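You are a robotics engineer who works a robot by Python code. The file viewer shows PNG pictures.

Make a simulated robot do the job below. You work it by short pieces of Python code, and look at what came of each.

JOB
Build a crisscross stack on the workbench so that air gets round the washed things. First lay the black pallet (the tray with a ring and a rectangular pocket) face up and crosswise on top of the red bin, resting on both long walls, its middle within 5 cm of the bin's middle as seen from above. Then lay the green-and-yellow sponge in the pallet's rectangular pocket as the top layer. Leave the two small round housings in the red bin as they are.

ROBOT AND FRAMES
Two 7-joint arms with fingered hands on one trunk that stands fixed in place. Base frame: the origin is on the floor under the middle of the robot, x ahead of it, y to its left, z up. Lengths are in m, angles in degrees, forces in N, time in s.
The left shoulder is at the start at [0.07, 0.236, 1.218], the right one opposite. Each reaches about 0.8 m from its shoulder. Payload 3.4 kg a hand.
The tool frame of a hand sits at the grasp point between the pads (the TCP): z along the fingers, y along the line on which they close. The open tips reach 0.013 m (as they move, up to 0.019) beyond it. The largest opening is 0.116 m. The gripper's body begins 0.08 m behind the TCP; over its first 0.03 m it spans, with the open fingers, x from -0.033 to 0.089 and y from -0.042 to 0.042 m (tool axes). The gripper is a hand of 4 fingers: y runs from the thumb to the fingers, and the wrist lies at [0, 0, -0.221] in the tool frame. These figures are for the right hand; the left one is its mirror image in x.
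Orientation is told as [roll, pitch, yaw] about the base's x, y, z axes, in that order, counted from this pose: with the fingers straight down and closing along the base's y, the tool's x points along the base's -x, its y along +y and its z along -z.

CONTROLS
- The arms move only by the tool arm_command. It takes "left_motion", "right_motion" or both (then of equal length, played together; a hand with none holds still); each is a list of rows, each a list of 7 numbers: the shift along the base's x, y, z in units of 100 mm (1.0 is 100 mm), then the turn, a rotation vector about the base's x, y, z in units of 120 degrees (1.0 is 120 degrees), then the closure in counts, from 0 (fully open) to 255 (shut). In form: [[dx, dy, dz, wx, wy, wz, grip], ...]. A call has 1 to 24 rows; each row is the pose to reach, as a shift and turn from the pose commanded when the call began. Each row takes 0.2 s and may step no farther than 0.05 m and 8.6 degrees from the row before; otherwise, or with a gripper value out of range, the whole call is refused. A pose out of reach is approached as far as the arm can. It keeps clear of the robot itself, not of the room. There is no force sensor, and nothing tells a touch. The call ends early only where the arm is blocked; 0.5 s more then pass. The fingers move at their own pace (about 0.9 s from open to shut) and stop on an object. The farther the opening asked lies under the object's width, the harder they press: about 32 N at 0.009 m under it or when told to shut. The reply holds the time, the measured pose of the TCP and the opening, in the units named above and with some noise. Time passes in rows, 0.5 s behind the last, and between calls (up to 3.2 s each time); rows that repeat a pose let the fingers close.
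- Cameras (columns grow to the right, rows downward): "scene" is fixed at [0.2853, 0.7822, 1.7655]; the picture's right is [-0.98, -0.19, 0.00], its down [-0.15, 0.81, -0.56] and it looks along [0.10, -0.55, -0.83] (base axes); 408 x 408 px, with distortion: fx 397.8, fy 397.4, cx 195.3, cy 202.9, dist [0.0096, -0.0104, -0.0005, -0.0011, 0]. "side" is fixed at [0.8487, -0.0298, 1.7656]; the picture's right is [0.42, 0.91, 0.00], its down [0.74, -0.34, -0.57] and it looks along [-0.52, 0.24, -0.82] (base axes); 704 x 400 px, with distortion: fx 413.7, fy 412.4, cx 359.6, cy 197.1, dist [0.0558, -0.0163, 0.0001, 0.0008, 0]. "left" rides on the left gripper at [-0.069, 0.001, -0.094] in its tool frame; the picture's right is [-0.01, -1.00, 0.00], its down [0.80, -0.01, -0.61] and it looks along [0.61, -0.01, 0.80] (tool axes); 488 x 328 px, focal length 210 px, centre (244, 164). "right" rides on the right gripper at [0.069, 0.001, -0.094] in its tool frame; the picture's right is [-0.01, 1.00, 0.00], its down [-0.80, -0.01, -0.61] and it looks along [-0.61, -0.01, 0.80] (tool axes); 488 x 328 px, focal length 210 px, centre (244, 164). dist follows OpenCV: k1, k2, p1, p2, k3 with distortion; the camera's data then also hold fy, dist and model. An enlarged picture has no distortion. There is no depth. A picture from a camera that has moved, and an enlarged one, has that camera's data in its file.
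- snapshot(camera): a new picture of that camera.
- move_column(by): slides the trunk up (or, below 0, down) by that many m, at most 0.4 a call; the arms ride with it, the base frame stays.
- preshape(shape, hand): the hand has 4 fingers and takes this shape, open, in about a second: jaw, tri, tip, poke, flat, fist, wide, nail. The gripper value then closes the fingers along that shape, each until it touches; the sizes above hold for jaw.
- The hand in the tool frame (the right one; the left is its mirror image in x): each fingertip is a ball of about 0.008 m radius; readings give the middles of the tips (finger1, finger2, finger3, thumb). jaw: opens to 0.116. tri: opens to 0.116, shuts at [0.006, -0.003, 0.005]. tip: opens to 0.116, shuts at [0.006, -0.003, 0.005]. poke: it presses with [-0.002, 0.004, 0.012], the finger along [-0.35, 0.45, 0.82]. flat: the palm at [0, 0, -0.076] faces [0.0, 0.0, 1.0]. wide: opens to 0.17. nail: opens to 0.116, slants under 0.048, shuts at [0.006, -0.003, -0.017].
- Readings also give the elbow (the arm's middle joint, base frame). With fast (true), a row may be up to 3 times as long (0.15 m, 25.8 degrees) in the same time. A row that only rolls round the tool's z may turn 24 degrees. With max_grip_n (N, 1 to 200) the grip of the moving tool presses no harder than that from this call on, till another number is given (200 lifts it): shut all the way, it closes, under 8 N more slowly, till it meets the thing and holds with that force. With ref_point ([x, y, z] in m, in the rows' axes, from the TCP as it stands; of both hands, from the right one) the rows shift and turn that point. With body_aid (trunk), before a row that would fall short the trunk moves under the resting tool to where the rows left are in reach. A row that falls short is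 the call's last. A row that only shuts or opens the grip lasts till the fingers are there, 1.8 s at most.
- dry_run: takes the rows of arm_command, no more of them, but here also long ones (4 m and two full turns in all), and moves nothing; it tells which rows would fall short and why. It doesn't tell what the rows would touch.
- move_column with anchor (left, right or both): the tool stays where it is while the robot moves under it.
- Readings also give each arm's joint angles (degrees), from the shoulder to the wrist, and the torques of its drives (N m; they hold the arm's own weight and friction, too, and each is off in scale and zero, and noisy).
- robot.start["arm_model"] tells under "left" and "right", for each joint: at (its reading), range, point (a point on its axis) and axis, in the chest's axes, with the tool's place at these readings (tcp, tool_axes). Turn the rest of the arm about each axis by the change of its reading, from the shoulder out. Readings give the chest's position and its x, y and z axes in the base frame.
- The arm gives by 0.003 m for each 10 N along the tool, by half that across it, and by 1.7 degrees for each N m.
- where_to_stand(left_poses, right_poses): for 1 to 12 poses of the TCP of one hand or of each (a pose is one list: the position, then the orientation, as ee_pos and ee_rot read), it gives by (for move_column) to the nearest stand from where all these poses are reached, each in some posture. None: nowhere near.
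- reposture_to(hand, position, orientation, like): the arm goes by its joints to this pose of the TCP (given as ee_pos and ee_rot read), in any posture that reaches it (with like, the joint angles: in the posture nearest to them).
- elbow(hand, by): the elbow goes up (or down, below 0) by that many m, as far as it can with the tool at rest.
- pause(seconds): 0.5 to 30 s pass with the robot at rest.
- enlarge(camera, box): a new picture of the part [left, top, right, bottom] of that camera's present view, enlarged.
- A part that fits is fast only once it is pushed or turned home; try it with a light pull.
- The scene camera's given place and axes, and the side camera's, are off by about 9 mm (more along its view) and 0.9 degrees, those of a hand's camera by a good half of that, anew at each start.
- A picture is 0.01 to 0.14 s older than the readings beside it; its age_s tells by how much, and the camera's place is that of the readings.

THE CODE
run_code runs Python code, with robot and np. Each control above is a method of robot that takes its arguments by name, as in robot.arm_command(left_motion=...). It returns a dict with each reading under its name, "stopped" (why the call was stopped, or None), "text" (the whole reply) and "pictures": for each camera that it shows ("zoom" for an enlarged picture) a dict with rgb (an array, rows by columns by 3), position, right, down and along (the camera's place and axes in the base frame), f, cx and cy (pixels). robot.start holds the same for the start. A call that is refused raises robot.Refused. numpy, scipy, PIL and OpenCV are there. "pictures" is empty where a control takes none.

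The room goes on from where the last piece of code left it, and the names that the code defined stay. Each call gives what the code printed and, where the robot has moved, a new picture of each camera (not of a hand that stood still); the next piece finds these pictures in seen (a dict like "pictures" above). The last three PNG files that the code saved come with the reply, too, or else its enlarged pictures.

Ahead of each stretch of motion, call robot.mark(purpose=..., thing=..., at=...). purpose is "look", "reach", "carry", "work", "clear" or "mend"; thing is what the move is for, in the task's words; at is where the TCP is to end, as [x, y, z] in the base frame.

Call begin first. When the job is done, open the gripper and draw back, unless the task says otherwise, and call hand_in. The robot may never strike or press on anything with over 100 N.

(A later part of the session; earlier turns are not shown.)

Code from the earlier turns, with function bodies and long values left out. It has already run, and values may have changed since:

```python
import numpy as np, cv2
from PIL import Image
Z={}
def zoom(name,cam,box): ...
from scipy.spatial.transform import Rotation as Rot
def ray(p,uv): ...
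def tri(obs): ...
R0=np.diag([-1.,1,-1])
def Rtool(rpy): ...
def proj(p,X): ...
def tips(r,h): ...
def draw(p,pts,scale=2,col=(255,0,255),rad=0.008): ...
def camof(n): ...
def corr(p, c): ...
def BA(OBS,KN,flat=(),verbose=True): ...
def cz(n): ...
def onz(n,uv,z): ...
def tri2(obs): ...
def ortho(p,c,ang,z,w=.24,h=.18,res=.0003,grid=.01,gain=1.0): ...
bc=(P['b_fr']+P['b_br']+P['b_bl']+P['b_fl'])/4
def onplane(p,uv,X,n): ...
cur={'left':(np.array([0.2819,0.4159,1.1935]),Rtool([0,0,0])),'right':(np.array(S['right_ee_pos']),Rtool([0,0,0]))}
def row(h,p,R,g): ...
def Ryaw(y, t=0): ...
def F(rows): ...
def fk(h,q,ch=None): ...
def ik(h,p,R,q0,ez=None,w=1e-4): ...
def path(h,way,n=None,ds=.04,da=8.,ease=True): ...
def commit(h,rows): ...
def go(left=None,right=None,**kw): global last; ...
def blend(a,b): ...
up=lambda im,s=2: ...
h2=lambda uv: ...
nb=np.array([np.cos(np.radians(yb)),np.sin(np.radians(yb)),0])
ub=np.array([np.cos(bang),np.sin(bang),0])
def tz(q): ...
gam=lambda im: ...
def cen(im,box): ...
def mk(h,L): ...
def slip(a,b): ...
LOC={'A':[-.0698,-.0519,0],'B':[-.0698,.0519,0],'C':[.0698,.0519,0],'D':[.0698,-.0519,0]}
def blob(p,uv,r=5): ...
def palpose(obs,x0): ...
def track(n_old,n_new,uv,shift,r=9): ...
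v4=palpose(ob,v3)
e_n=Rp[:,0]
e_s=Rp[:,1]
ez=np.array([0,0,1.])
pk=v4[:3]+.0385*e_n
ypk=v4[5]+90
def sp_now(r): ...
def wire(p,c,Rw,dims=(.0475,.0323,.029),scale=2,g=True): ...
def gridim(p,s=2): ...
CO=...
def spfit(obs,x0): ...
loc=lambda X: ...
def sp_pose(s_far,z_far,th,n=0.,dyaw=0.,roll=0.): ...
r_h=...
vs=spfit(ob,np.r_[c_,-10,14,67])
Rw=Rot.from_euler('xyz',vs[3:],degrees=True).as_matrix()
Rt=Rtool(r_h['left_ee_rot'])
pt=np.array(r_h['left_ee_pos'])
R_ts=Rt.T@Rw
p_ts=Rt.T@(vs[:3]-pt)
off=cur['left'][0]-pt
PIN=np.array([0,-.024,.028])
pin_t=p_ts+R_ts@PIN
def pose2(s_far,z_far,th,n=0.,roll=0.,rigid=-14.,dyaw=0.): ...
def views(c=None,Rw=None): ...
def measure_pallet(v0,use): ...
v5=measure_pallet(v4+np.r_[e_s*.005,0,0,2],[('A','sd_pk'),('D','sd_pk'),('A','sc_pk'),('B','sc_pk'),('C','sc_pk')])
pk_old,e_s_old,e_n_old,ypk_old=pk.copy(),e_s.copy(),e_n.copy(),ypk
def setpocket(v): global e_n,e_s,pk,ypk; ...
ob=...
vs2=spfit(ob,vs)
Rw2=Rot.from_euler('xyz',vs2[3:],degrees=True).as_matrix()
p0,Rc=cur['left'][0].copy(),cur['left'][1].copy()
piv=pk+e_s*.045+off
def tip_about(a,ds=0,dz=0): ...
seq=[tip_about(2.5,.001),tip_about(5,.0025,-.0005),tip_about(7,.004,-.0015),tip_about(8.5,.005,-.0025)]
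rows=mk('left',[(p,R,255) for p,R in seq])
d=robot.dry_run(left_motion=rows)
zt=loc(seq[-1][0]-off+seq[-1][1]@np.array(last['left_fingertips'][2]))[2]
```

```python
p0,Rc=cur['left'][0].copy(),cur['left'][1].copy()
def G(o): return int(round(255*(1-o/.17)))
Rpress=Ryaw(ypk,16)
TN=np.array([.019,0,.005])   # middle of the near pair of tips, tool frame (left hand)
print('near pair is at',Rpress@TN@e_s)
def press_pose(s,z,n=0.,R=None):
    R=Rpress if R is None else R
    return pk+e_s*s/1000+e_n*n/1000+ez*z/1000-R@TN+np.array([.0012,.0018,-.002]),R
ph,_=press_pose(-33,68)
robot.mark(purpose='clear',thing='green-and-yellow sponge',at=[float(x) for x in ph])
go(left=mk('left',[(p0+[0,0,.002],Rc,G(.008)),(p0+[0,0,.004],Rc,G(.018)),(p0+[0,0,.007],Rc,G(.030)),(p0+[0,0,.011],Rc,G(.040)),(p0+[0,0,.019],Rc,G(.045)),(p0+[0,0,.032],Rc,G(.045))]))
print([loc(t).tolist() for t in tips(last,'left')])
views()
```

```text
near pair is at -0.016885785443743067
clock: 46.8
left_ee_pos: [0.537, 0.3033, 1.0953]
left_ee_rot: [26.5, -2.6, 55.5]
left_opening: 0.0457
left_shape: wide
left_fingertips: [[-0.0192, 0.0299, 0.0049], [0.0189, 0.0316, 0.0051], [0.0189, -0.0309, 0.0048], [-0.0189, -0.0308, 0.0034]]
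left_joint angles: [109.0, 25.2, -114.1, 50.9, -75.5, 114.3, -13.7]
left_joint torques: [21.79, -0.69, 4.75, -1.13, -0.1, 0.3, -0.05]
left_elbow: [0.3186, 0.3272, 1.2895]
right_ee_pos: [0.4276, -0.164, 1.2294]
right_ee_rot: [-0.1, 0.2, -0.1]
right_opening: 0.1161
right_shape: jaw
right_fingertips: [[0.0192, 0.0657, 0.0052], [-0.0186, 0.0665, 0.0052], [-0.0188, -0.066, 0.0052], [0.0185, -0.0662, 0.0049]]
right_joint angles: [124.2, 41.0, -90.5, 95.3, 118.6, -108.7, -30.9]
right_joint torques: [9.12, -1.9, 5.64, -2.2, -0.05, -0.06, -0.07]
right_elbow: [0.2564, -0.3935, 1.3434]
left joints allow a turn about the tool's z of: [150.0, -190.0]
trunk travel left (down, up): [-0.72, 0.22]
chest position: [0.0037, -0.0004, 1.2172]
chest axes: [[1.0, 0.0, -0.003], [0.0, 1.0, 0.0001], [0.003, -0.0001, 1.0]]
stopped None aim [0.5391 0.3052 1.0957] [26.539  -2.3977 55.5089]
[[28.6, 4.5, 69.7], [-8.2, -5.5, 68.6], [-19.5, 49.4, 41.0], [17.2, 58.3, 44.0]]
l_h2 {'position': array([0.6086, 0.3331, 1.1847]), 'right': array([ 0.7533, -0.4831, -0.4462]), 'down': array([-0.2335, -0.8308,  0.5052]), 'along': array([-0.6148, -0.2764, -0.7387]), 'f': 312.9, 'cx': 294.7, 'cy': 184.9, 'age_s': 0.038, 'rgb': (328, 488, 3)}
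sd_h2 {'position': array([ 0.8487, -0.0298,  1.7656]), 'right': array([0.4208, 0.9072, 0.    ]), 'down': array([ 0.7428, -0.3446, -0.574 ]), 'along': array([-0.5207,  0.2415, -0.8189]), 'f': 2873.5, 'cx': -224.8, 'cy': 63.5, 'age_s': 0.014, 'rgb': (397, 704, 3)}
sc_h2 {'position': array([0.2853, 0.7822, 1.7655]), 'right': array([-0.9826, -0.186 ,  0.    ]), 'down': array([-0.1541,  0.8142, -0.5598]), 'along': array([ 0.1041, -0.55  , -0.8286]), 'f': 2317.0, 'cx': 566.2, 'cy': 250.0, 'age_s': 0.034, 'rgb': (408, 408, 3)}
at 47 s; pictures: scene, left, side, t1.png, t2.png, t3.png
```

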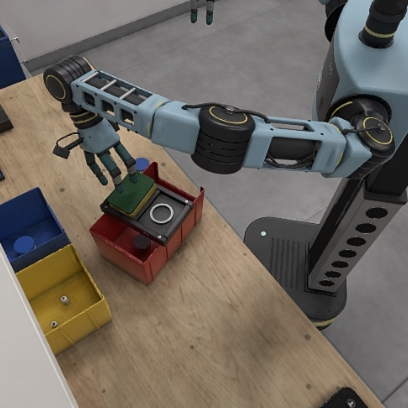

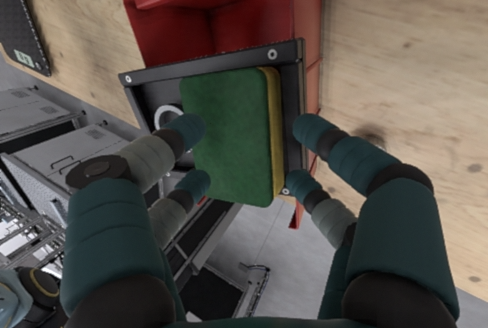

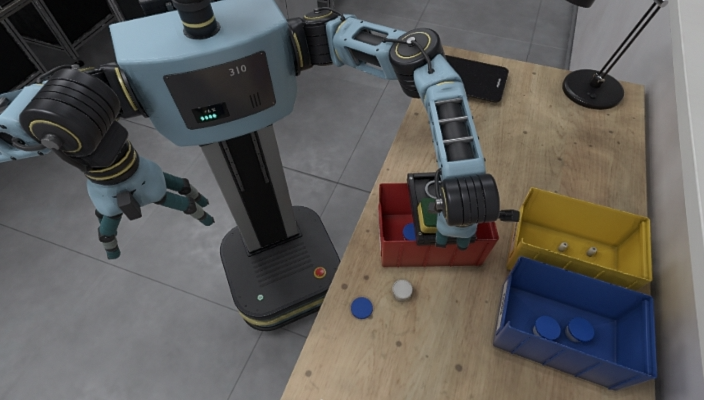

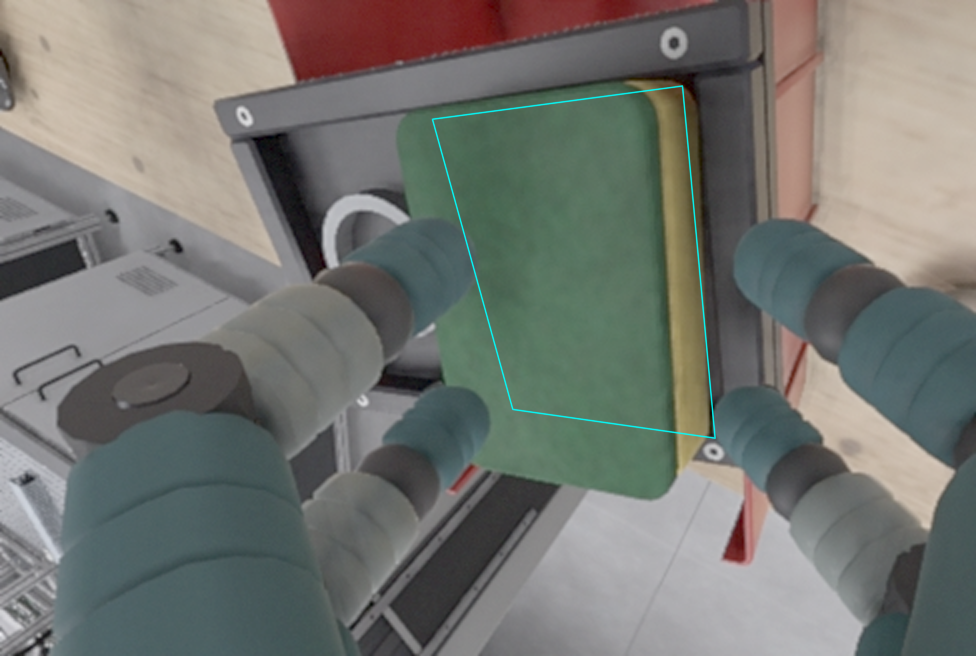

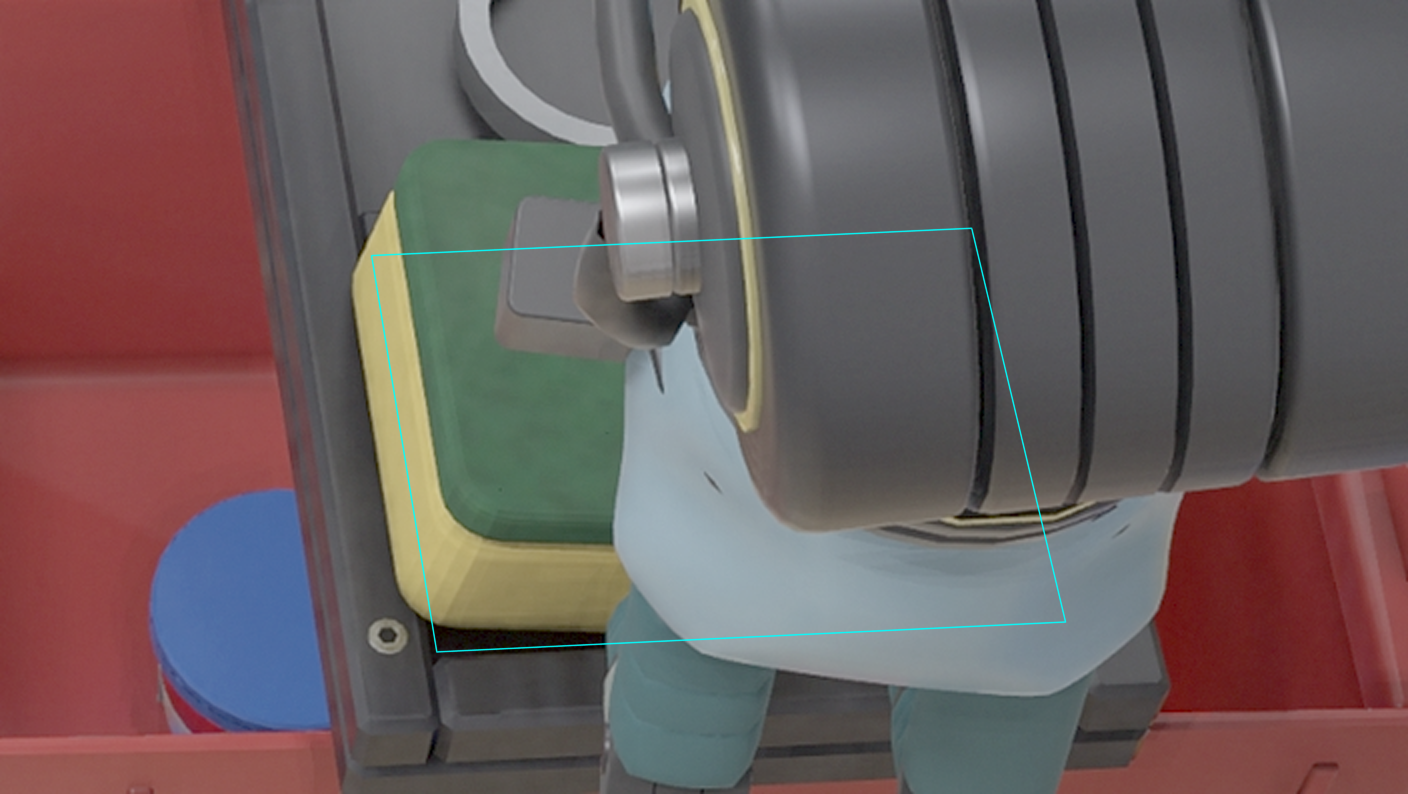

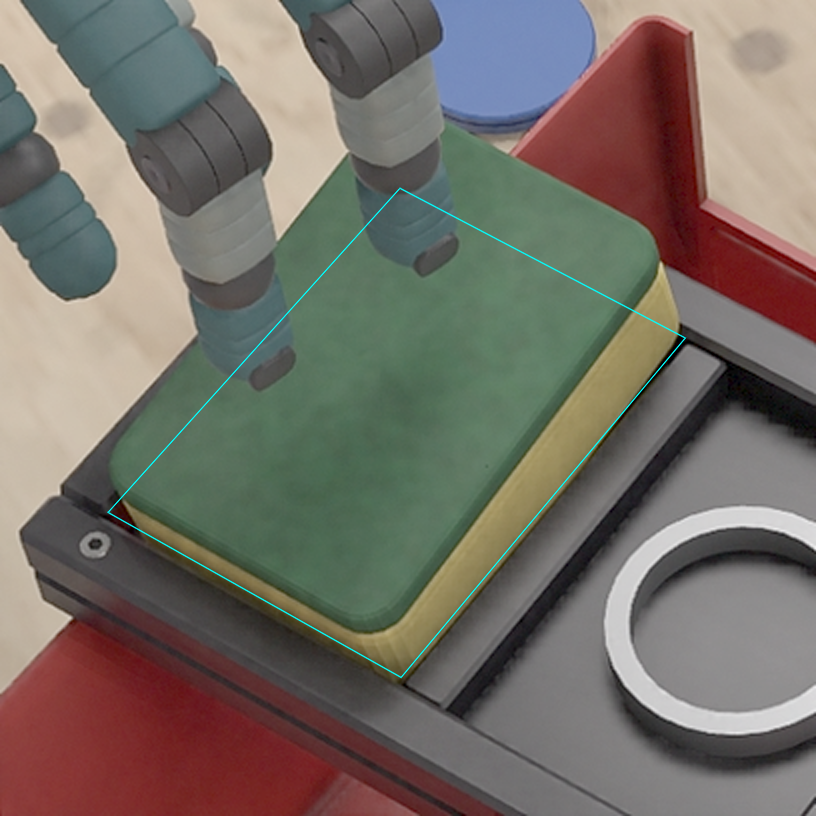

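```python
ob=[('FLt','l_h2',(402,122),2),('FRt','l_h2',(645,96),2),('NRt','l_h2',(664,492),2),
    ('NLt','sd_h2',(412,152),2),('NRt','sd_h2',(460,505),2),('NLb','sd_h2',(355,275),2),('NRb','sd_h2',(412,610),2),
    ('FRt','sc_h2',(114,462),2),('FLt','sc_h2',(380,612),2),('NLt','sc_h2',(654,238),2),('NLb','sc_h2',(679,325),2)]
vs3=spfit(ob,vs2); print(vs3,vs3[5]-ypk)
Rw3=Rot.from_euler('xyz',vs3[3:],degrees=True).as_matrix()
for k in CO: print(k,loc(vs3[:3]+Rw3@CO[k]))
OFF=np.array([.0008,.001,-.002])
def span(far,near,tz=.005,n=0.):
    """hand pose and grip that put the far and the near tip pairs at (s, z) in mm"""
    f=pk+e_s*far[0]/1000+ez*far[1]/1000+e_n*n/1000; a=pk+e_s*near[0]/1000+ez*near[1]/1000+e_n*n/1000
    phi=np.degrees(np.arctan2(far[1]-near[1],far[0]-near[0]))
    R=Rot.from_rotvec(e_n*phi,degrees=True).as_matrix()@Ryaw(ypk-90)
    return (f+a)/2-R[:,2]*tz+OFF,R,G(np.linalg.norm(f-a)-.016)
pA,RA,gA=span((75,9.5),(-66,31.5),tz=.003); print(pA,gA,Rot.from_matrix(RA@R0.T).as_euler('xyz',degrees=True))
robot.mark(purpose='reach',thing='green-and-yellow sponge',at=[float(x) for x in pA])
p0,Rc=cur['left'][0].copy(),cur['left'][1].copy()
from scipy.spatial.transform import Slerp
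sl=Slerp([0,1],Rot.from_matrix([Rc,RA]))
way=[(p0+[-.004,0,.016],sl(.15).as_matrix(),G(.06)),((p0+pA)/2+[0,0,.04],sl(.55).as_matrix(),G(.11)),(pA+[0,0,.04],sl(.92).as_matrix(),gA),(pA+[0,0,.02],RA,gA)]
rows=path('left',way,ds=.02); print(len(rows))
for r_ in rows:
    p=p0+np.array(r_[:3])/10-OFF; R=Rot.from_rotvec(np.array(r_[3:6])*120,degrees=True).as_matrix()@Rc; y=(.17*(1-r_[6]/255))/2+.008
    print([loc(p+R@[a*.019,b*y,.005]).round(0).tolist() for a,b in ((-1,1),(1,1),(1,-1),(-1,-1))])
d=robot.dry_run(left_motion=rows+mk('left',[(pA,RA,gA)])); print(d['text'])
```

```text
res mm [[-0.4, 0.7], [-1.8, 1.0], [-0.7, 2.3], [-1.0, 1.0], [-0.3, 2.1], [0.4, -1.8], [-0.8, 1.3], [-1.8, 2.1], [-2.8, 2.3], [0.5, 1.4], [0.4, -1.3]]
[ 0.5074  0.3075  1.0432  0.5581  8.021  67.3365] -0.996410938645198
FRt [45.1 30.9 29.4]
FLt [ 46.3 -29.7  30. ]
NRt [-44.8  29.3  42.1]
NLt [-43.6 -31.3  42.7]
FRb [41.3 30.5  2.2]
FLb [ 42.4 -30.    2.8]
NRb [-48.6  29.   14.9]
NLb [-47.4 -31.6  15.4]
[0.5117 0.3159 1.0569] 65 [ -8.8683   0.     -21.6671]
12
[[32.0, 3.0, 79.0], [-5.0, -8.0, 78.0], [-21.0, 49.0, 50.0], [15.0, 60.0, 51.0]]
[[36.0, -0.0, 87.0], [1.0, -15.0, 88.0], [-27.0, 48.0, 60.0], [8.0, 64.0, 59.0]]
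[[42.0, -3.0, 89.0], [9.0, -22.0, 90.0], [-34.0, 47.0, 62.0], [-1.0, 67.0, 60.0]]
[[49.0, -6.0, 89.0], [20.0, -29.0, 92.0], [-41.0, 46.0, 64.0], [-11.0, 69.0, 62.0]]
[[58.0, -7.0, 88.0], [31.0, -34.0, 91.0], [-48.0, 42.0, 67.0], [-22.0, 69.0, 64.0]]
[[66.0, -6.0, 86.0], [43.0, -36.0, 89.0], [-55.0, 36.0, 70.0], [-32.0, 66.0, 67.0]]
[[71.0, -4.0, 81.0], [52.0, -37.0, 85.0], [-60.0, 28.0, 73.0], [-41.0, 60.0, 70.0]]
[[75.0, -1.0, 74.0], [60.0, -36.0, 77.0], [-65.0, 16.0, 74.0], [-50.0, 51.0, 71.0]]
[[77.0, 2.0, 65.0], [67.0, -34.0, 68.0], [-68.0, 3.0, 73.0], [-58.0, 40.0, 70.0]]
[[78.0, 8.0, 54.0], [72.0, -29.0, 56.0], [-68.0, -8.0, 69.0], [-63.0, 29.0, 67.0]]
[[76.0, 16.0, 39.0], [74.0, -22.0, 40.0], [-67.0, -16.0, 59.0], [-65.0, 22.0, 58.0]]
[[75.0, 19.0, 28.0], [75.0, -19.0, 28.0], [-66.0, -19.0, 50.0], [-66.0, 19.0, 50.0]]
every row is in reach
left fingertips at the last pose, as now bent (base frame): [[0.538, 0.334, 1.049], [0.503, 0.349, 1.049], [0.481, 0.292, 1.058], [0.516, 0.278, 1.059]]
at 47 s; pictures: scene, side
```

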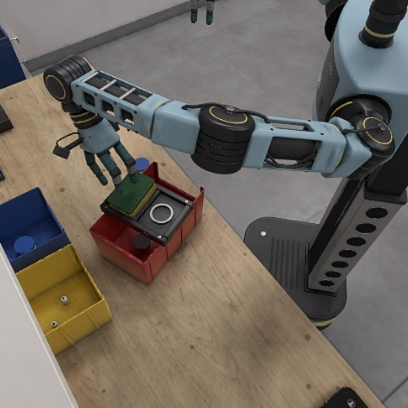

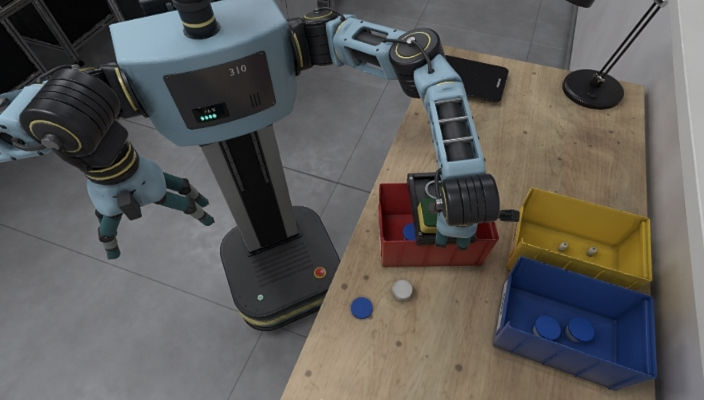

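```python
rows+=mk('left',[(pA+[0,0,.007],RA,gA),(pA,RA,gA)])
go(left=rows); print([loc(t).tolist() for t in tips(last,'left')])
def views2():
    Z['l_t']=robot.snapshot(camera='left')['pictures']['left']; zoom('sd_h2','side',[398,188,488,250]); zoom('sc_h2','scene',[92,155,172,235])
    Image.fromarray(wire(cz('l_t'),None,None,scale=3)).save('t1.png');Image.fromarray(wire(cz('sd_h2'),None,None)).save('t2.png');Image.fromarray(wire(cz('sc_h2'),None,None)).save('t3.png')
views2()
```

```text
clock: 51.0
left_ee_pos: [0.5099, 0.3133, 1.0588]
left_ee_rot: [-8.8, 0.0, -21.8]
left_opening: 0.1294
left_shape: wide
left_fingertips: [[-0.0188, 0.0716, 0.0024], [0.0193, 0.0706, 0.0019], [0.0189, -0.0704, 0.0024], [-0.0179, -0.0712, 0.0015]]
left_joint angles: [108.9, 57.4, -105.1, 84.3, -71.3, 91.2, -85.8]
left_joint torques: [16.12, -0.97, 7.23, -0.16, 0.07, -0.08, 0.03]
left_elbow: [0.2341, 0.453, 1.2623]
right_ee_pos: [0.4276, -0.163, 1.2299]
right_ee_rot: [-0.1, 0.2, -0.1]
right_opening: 0.1161
right_shape: jaw
right_fingertips: [[0.0192, 0.0657, 0.0052], [-0.0186, 0.0665, 0.0052], [-0.0188, -0.066, 0.0052], [0.0185, -0.0662, 0.0049]]
right_joint angles: [124.3, 40.8, -90.5, 94.9, 118.7, -108.9, -31.0]
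right_joint torques: [9.31, -1.7, 5.76, -2.06, -0.04, -0.06, -0.04]
right_elbow: [0.2575, -0.396, 1.3408]
left joints allow a turn about the tool's z of: [80.0, -260.0]
trunk travel left (down, up): [-0.72, 0.22]
chest position: [0.0033, 0.0005, 1.2149]
chest axes: [[1.0, 0.0, -0.0029], [0.0, 1.0, -0.0005], [0.0029, 0.0005, 1.0]]
stopped None aim [0.5117 0.3159 1.0569] [ -8.8683  -0.     -21.6671]
[[73.5, 18.6, 10.1], [72.6, -19.5, 10.7], [-66.8, -19.4, 31.8], [-67.5, 17.4, 32.8]]
sd_h2 {'position': array([ 0.8487, -0.0298,  1.7656]), 'right': array([0.4208, 0.9072, 0.    ]), 'down': array([ 0.7428, -0.3446, -0.574 ]), 'along': array([-0.5207,  0.2415, -0.8189]), 'f': 2642.9, 'cx': -178.3, 'cy': 58.4, 'age_s': 0.02, 'rgb': (397, 704, 3)}
sc_h2 {'position': array([0.2853, 0.7822, 1.7655]), 'right': array([-0.9826, -0.186 ,  0.    ]), 'down': array([-0.1541,  0.8142, -0.5598]), 'along': array([ 0.1041, -0.55  , -0.8286]), 'f': 2028.0, 'cx': 526.4, 'cy': 244.1, 'age_s': 0.04, 'rgb': (408, 408, 3)}
at 51 s; pictures: scene, left, side, t1.png, t2.png, t3.png
```

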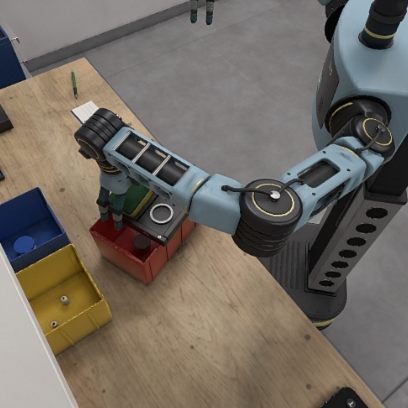

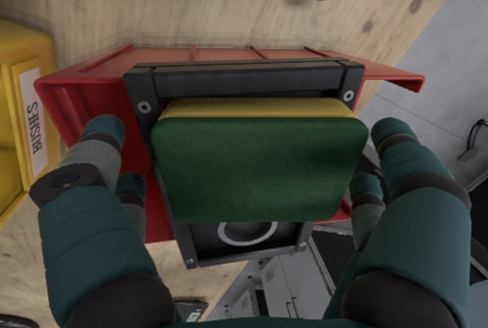

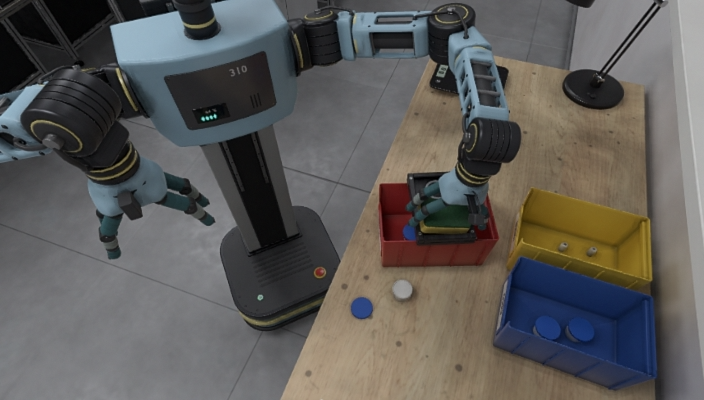

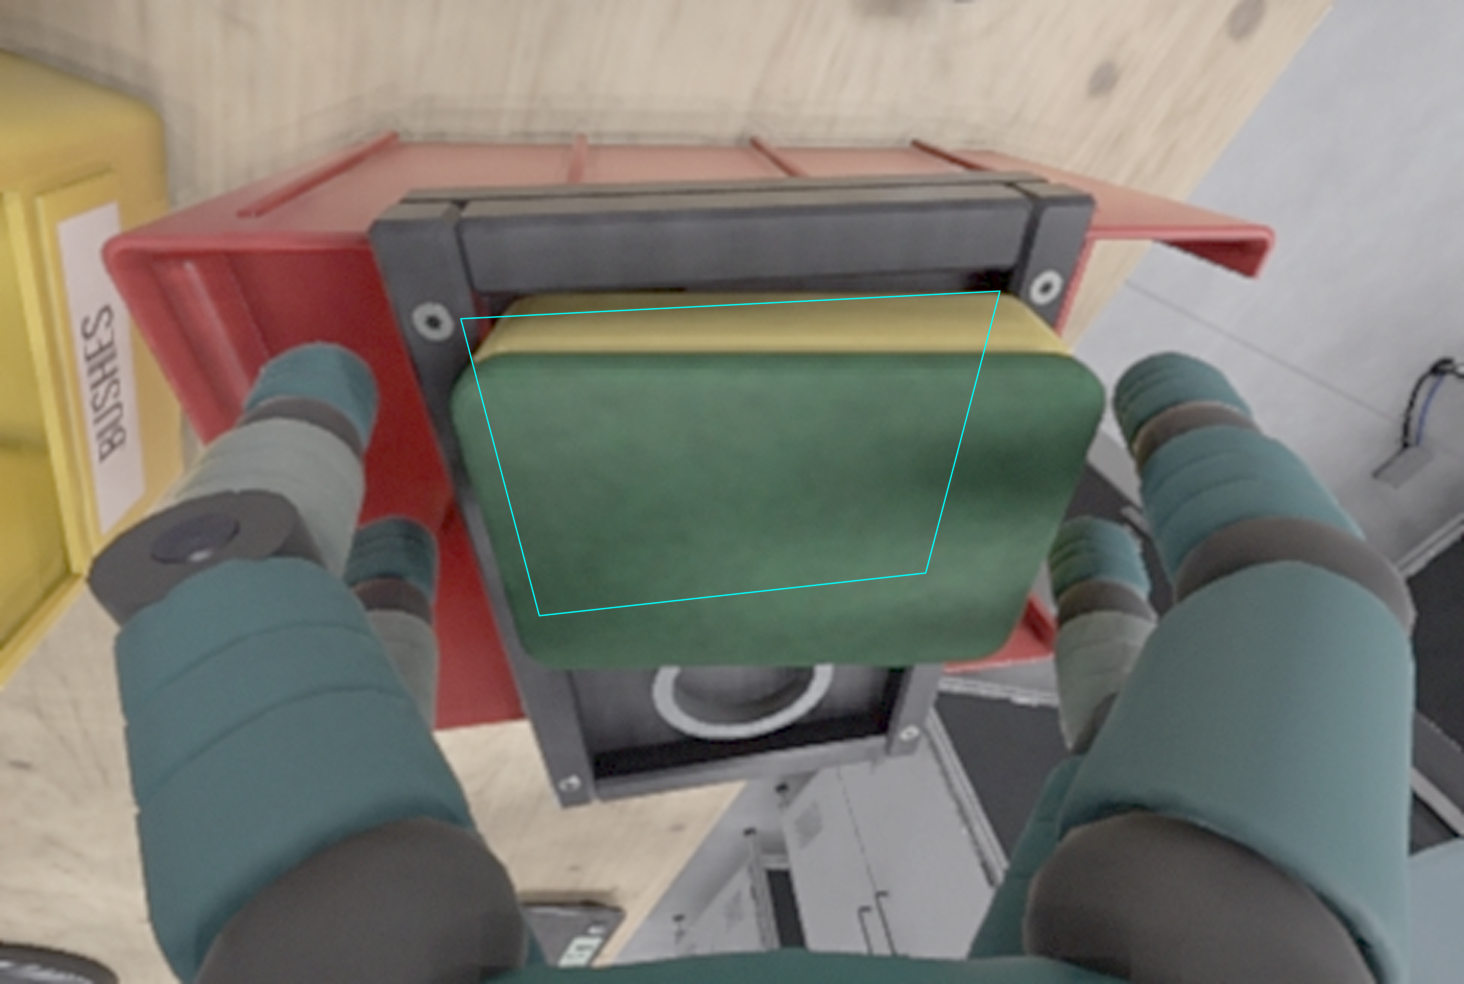

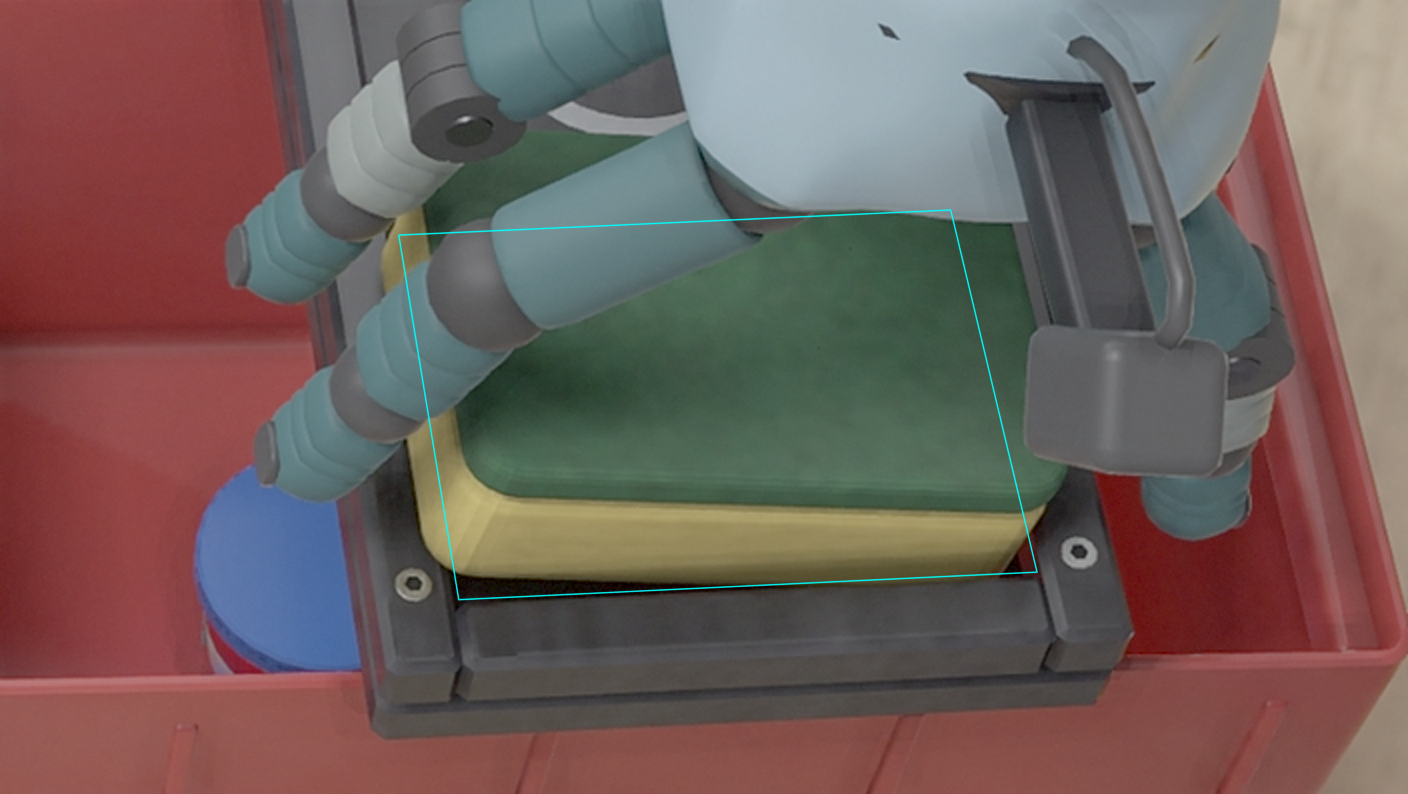

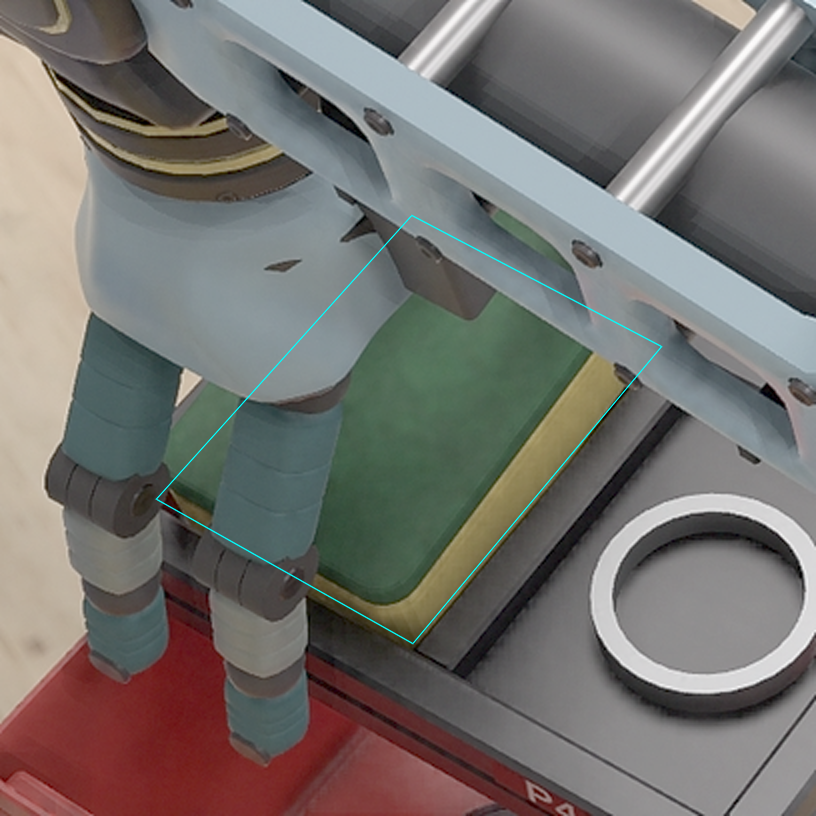

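```python
OFF=OFF+e_s*.0015-ez*.0005
seq=[span((69,10),(-60,29.5),tz=.004),span((66,10),(-54,28.5)),span((65,10.3),(-48.5,27.6)),span((64.5,10.5),(-43,26.8))]
print([(p.round(4),g) for p,R,g in seq])
robot.mark(purpose='work',thing='green-and-yellow sponge',at=[float(x) for x in seq[-1][0]])
go(left=mk('left',seq),max_grip_n=12); print([loc(t).tolist() for t in tips(last,'left')])
views2()
```

```text
[(array([0.5123, 0.3174, 1.0566]), 83), (array([0.5129, 0.319 , 1.0571]), 97), (array([0.5137, 0.3211, 1.0568]), 107), (array([0.5147, 0.3234, 1.0565]), 116)]
clock: 52.4
left_ee_pos: [0.5133, 0.323, 1.0581]
left_ee_rot: [-8.8, 0.0, -21.8]
left_opening: 0.0906
left_shape: wide
left_fingertips: [[-0.0198, 0.0503, 0.0068], [0.0192, 0.0522, 0.007], [0.0191, -0.0488, 0.0067], [-0.0179, -0.0483, 0.0055]]
left_joint angles: [108.7, 57.3, -105.0, 82.7, -71.5, 91.5, -87.3]
left_joint torques: [16.42, -1.41, 6.99, 0.11, 0.23, -0.02, -0.01]
left_elbow: [0.2345, 0.453, 1.262]
right_ee_pos: [0.4278, -0.1626, 1.2298]
right_ee_rot: [-0.1, 0.2, -0.1]
right_opening: 0.1161
right_shape: jaw
right_fingertips: [[0.0192, 0.0657, 0.0052], [-0.0186, 0.0665, 0.0052], [-0.0188, -0.066, 0.0052], [0.0185, -0.0662, 0.0049]]
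right_joint angles: [124.3, 40.8, -90.5, 94.9, 118.7, -108.9, -31.0]
right_joint torques: [9.39, -1.98, 5.78, -1.83, -0.01, -0.08, -0.02]
right_elbow: [0.2575, -0.396, 1.3408]
left joints allow a turn about the tool's z of: [80.0, -260.0]
trunk travel left (down, up): [-0.72, 0.22]
chest position: [0.0034, 0.0009, 1.2149]
chest axes: [[1.0, 0.0, -0.003], [-0.0001, 1.0, -0.0008], [0.003, 0.0008, 1.0]]
stopped None aim [0.5147 0.3234 1.0565] [ -8.622    0.     -21.6671]
[[62.0, 19.2, 8.3], [63.9, -19.8, 7.8], [-35.8, -20.0, 23.5], [-35.2, 17.0, 24.7]]
sd_h2 {'position': array([ 0.8487, -0.0298,  1.7656]), 'right': array([0.4208, 0.9072, 0.    ]), 'down': array([ 0.7428, -0.3446, -0.574 ]), 'along': array([-0.5207,  0.2415, -0.8189]), 'f': 2642.9, 'cx': -178.3, 'cy': 58.4, 'age_s': 0.036, 'rgb': (397, 704, 3)}
sc_h2 {'position': array([0.2853, 0.7822, 1.7655]), 'right': array([-0.9826, -0.186 ,  0.    ]), 'down': array([-0.1541,  0.8142, -0.5598]), 'along': array([ 0.1041, -0.55  , -0.8286]), 'f': 2028.0, 'cx': 526.4, 'cy': 244.1, 'age_s': 0.023, 'rgb': (408, 408, 3)}
at 53 s; pictures: scene, left, side, t1.png, t2.png, t3.png
```

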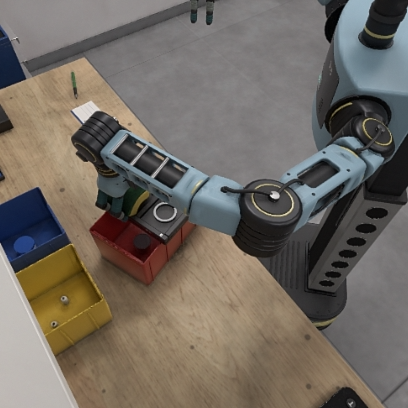

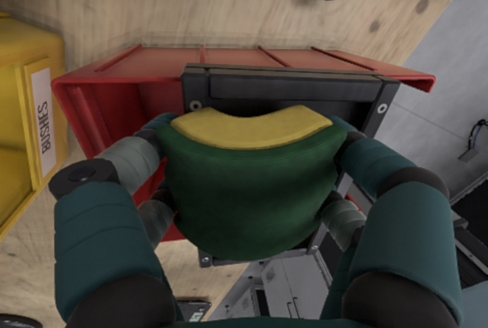

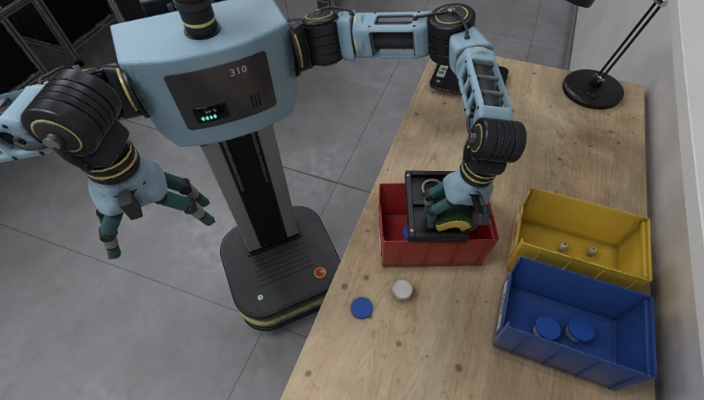

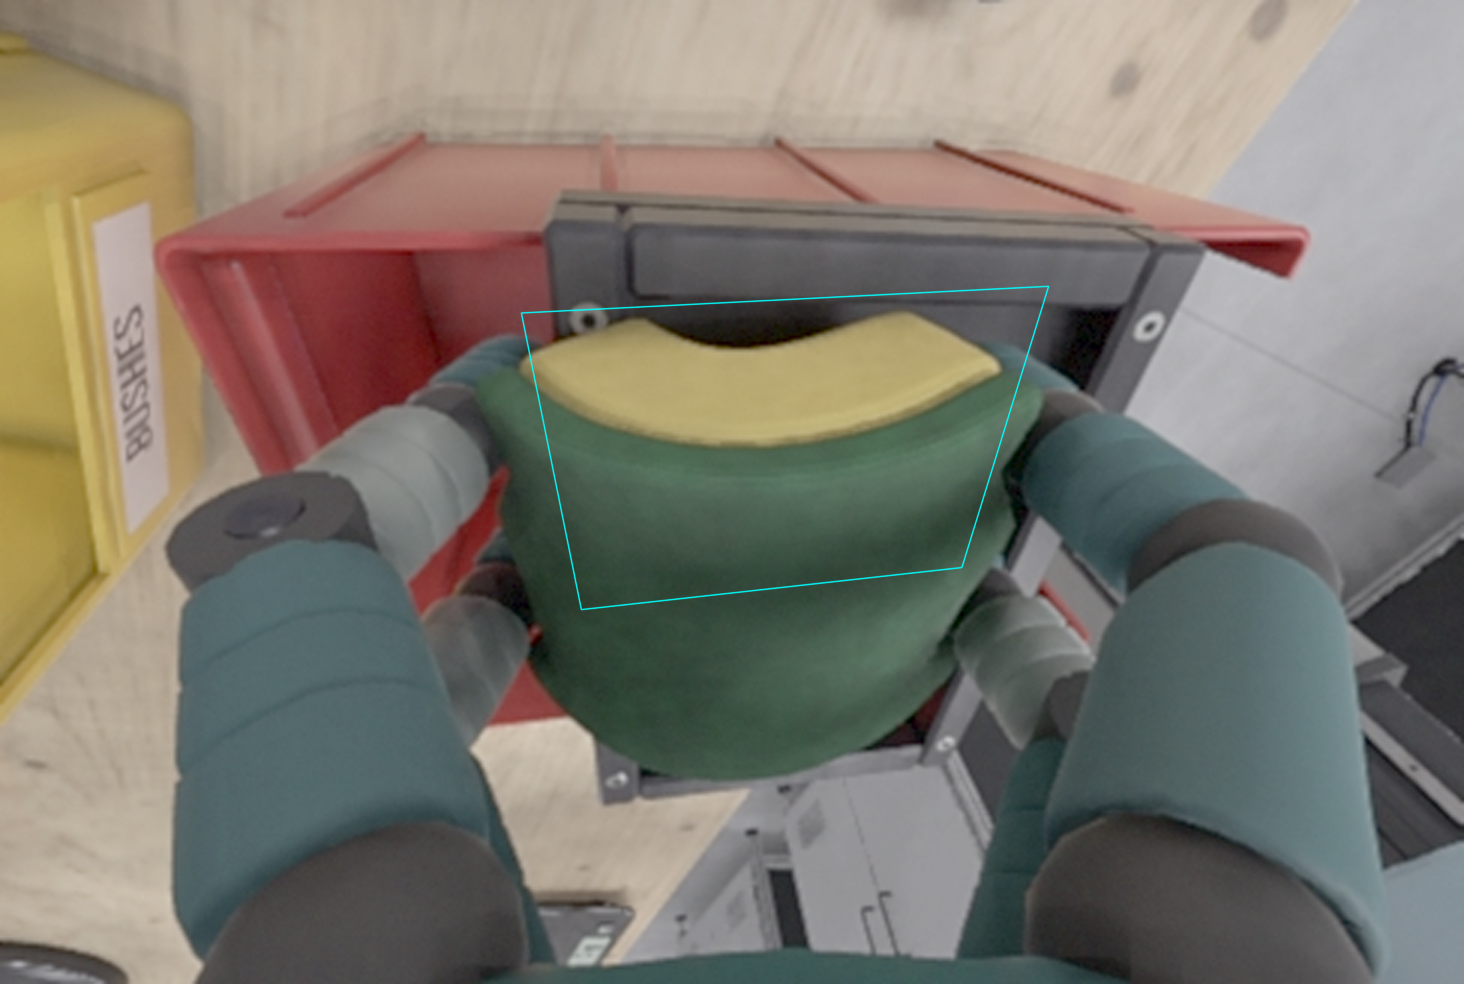

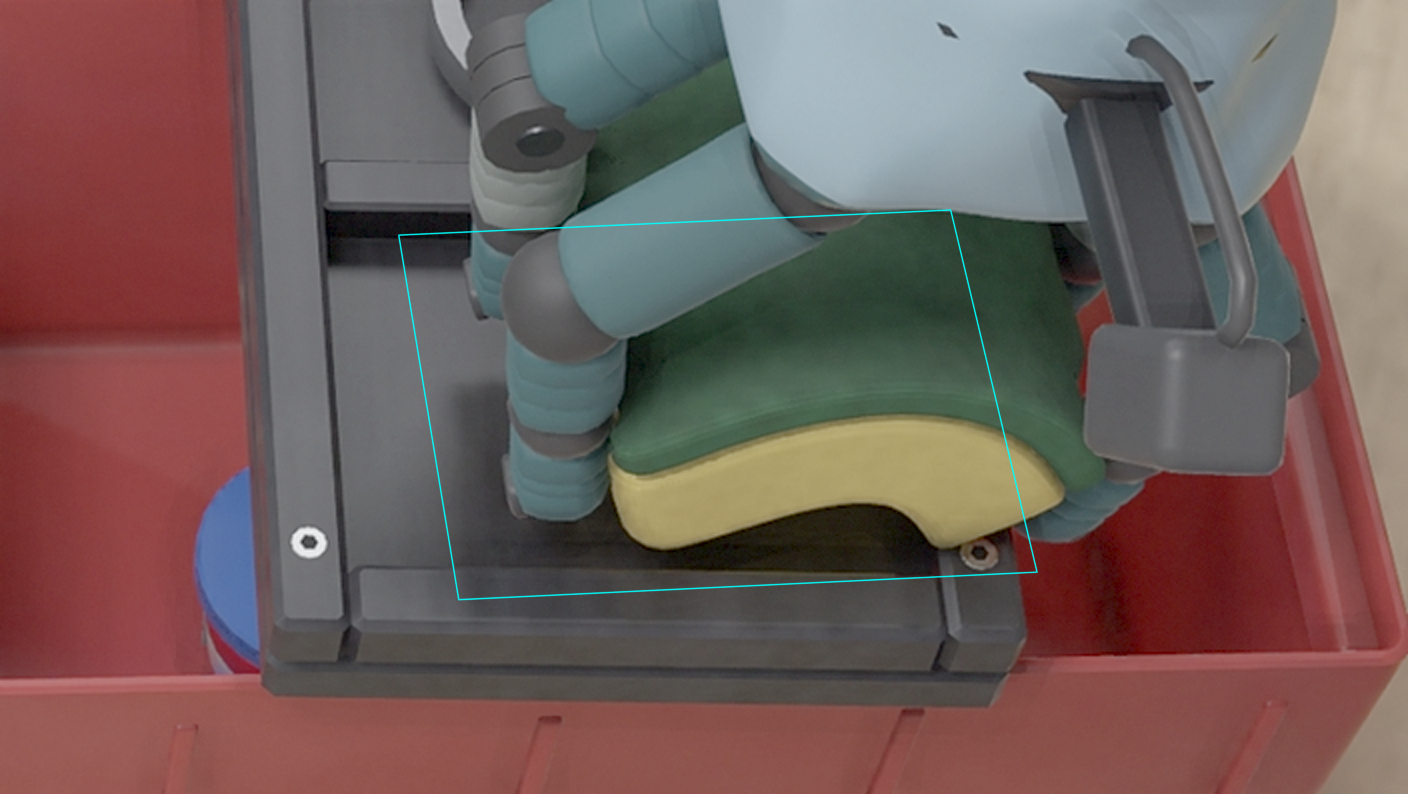

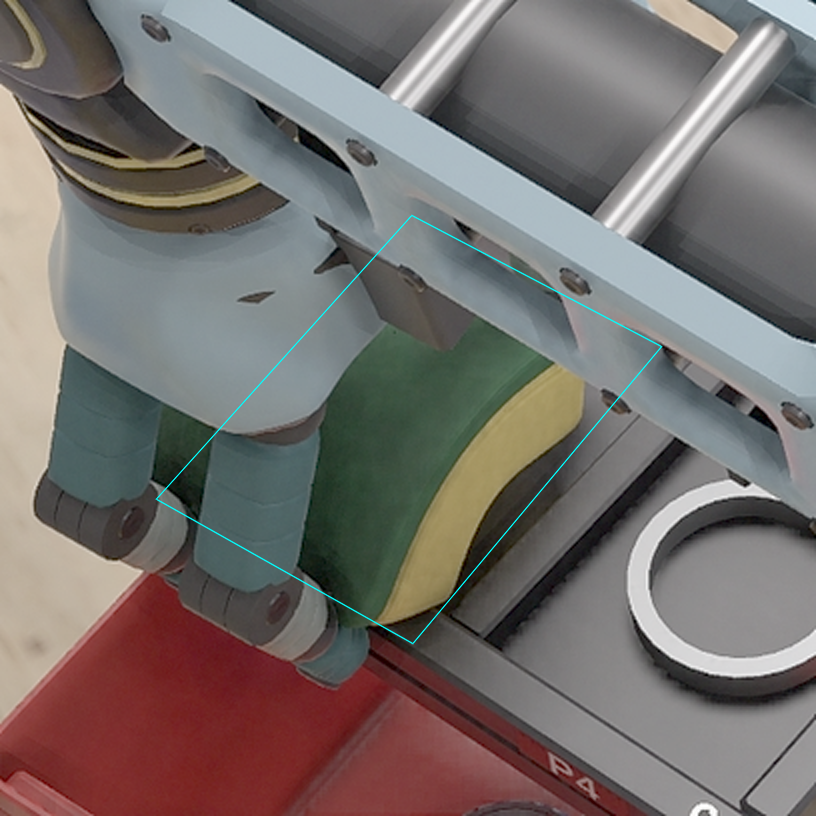

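```python
r=robot.snapshot(camera='left'); print({k:r[k] for k in ('clock','left_ee_pos','left_ee_rot','left_opening','left_fingertips') if k in r})
Z['l_t']=r['pictures']['left']
zoom('sd_pk','side',[398,163,490,250]); zoom('sc_pk','scene',[95,165,198,253])
v6l=palpose([('C','l_t',(589/3,320/3)),('D','l_t',(1149/3,326/3)),('B','l_t',(617/3,780/3)),('A','l_t',(945/3,744/3))],v5); print(v6l,'across',(v6l[:3]-bc)@nb,'along',(v6l[:3]-bc)@ub)
Image.fromarray(gridim(Z['sd_pk'])).save('t1.png');Image.fromarray(gridim(Z['sc_pk'])).save('t2.png')
zoom('sd_e','side',[425,205,485,245]); Image.fromarray(gridim(Z['sd_e'])).save('t3.png')
```

```text
{}
sd_pk {'position': array([ 0.8487, -0.0298,  1.7656]), 'right': array([0.4208, 0.9072, 0.    ]), 'down': array([ 0.7428, -0.3446, -0.574 ]), 'along': array([-0.5207,  0.2415, -0.8189]), 'f': 1884.2, 'cx': -30.6, 'cy': 155.5, 'age_s': 0.036, 'rgb': (397, 704, 3)}
sc_pk {'position': array([0.2853, 0.7822, 1.7655]), 'right': array([-0.9826, -0.186 ,  0.    ]), 'down': array([-0.1541,  0.8142, -0.5598]), 'along': array([ 0.1041, -0.55  , -0.8286]), 'f': 1578.1, 'cx': 397.2, 'cy': 179.6, 'age_s': 0.023, 'rgb': (408, 408, 3)}
res mm [-0.  -0.1 -0.   0.1 -0.   0.1  0.1 -0.1]
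[  0.4662   0.3138   1.0498   0.2051  -0.0316 -25.7055] across -0.0025081748776369056 along -0.008069066635267545
sd_e {'position': array([ 0.8487, -0.0298,  1.7656]), 'right': array([0.4208, 0.9072, 0.    ]), 'down': array([ 0.7428, -0.3446, -0.574 ]), 'along': array([-0.5207,  0.2415, -0.8189]), 'f': 4090.8, 'cx': -587.1, 'cy': -77.7, 'age_s': 0.036, 'rgb': (397, 704, 3)}
at 53 s; pictures: t2.png, sd_e.png, t3.png
```

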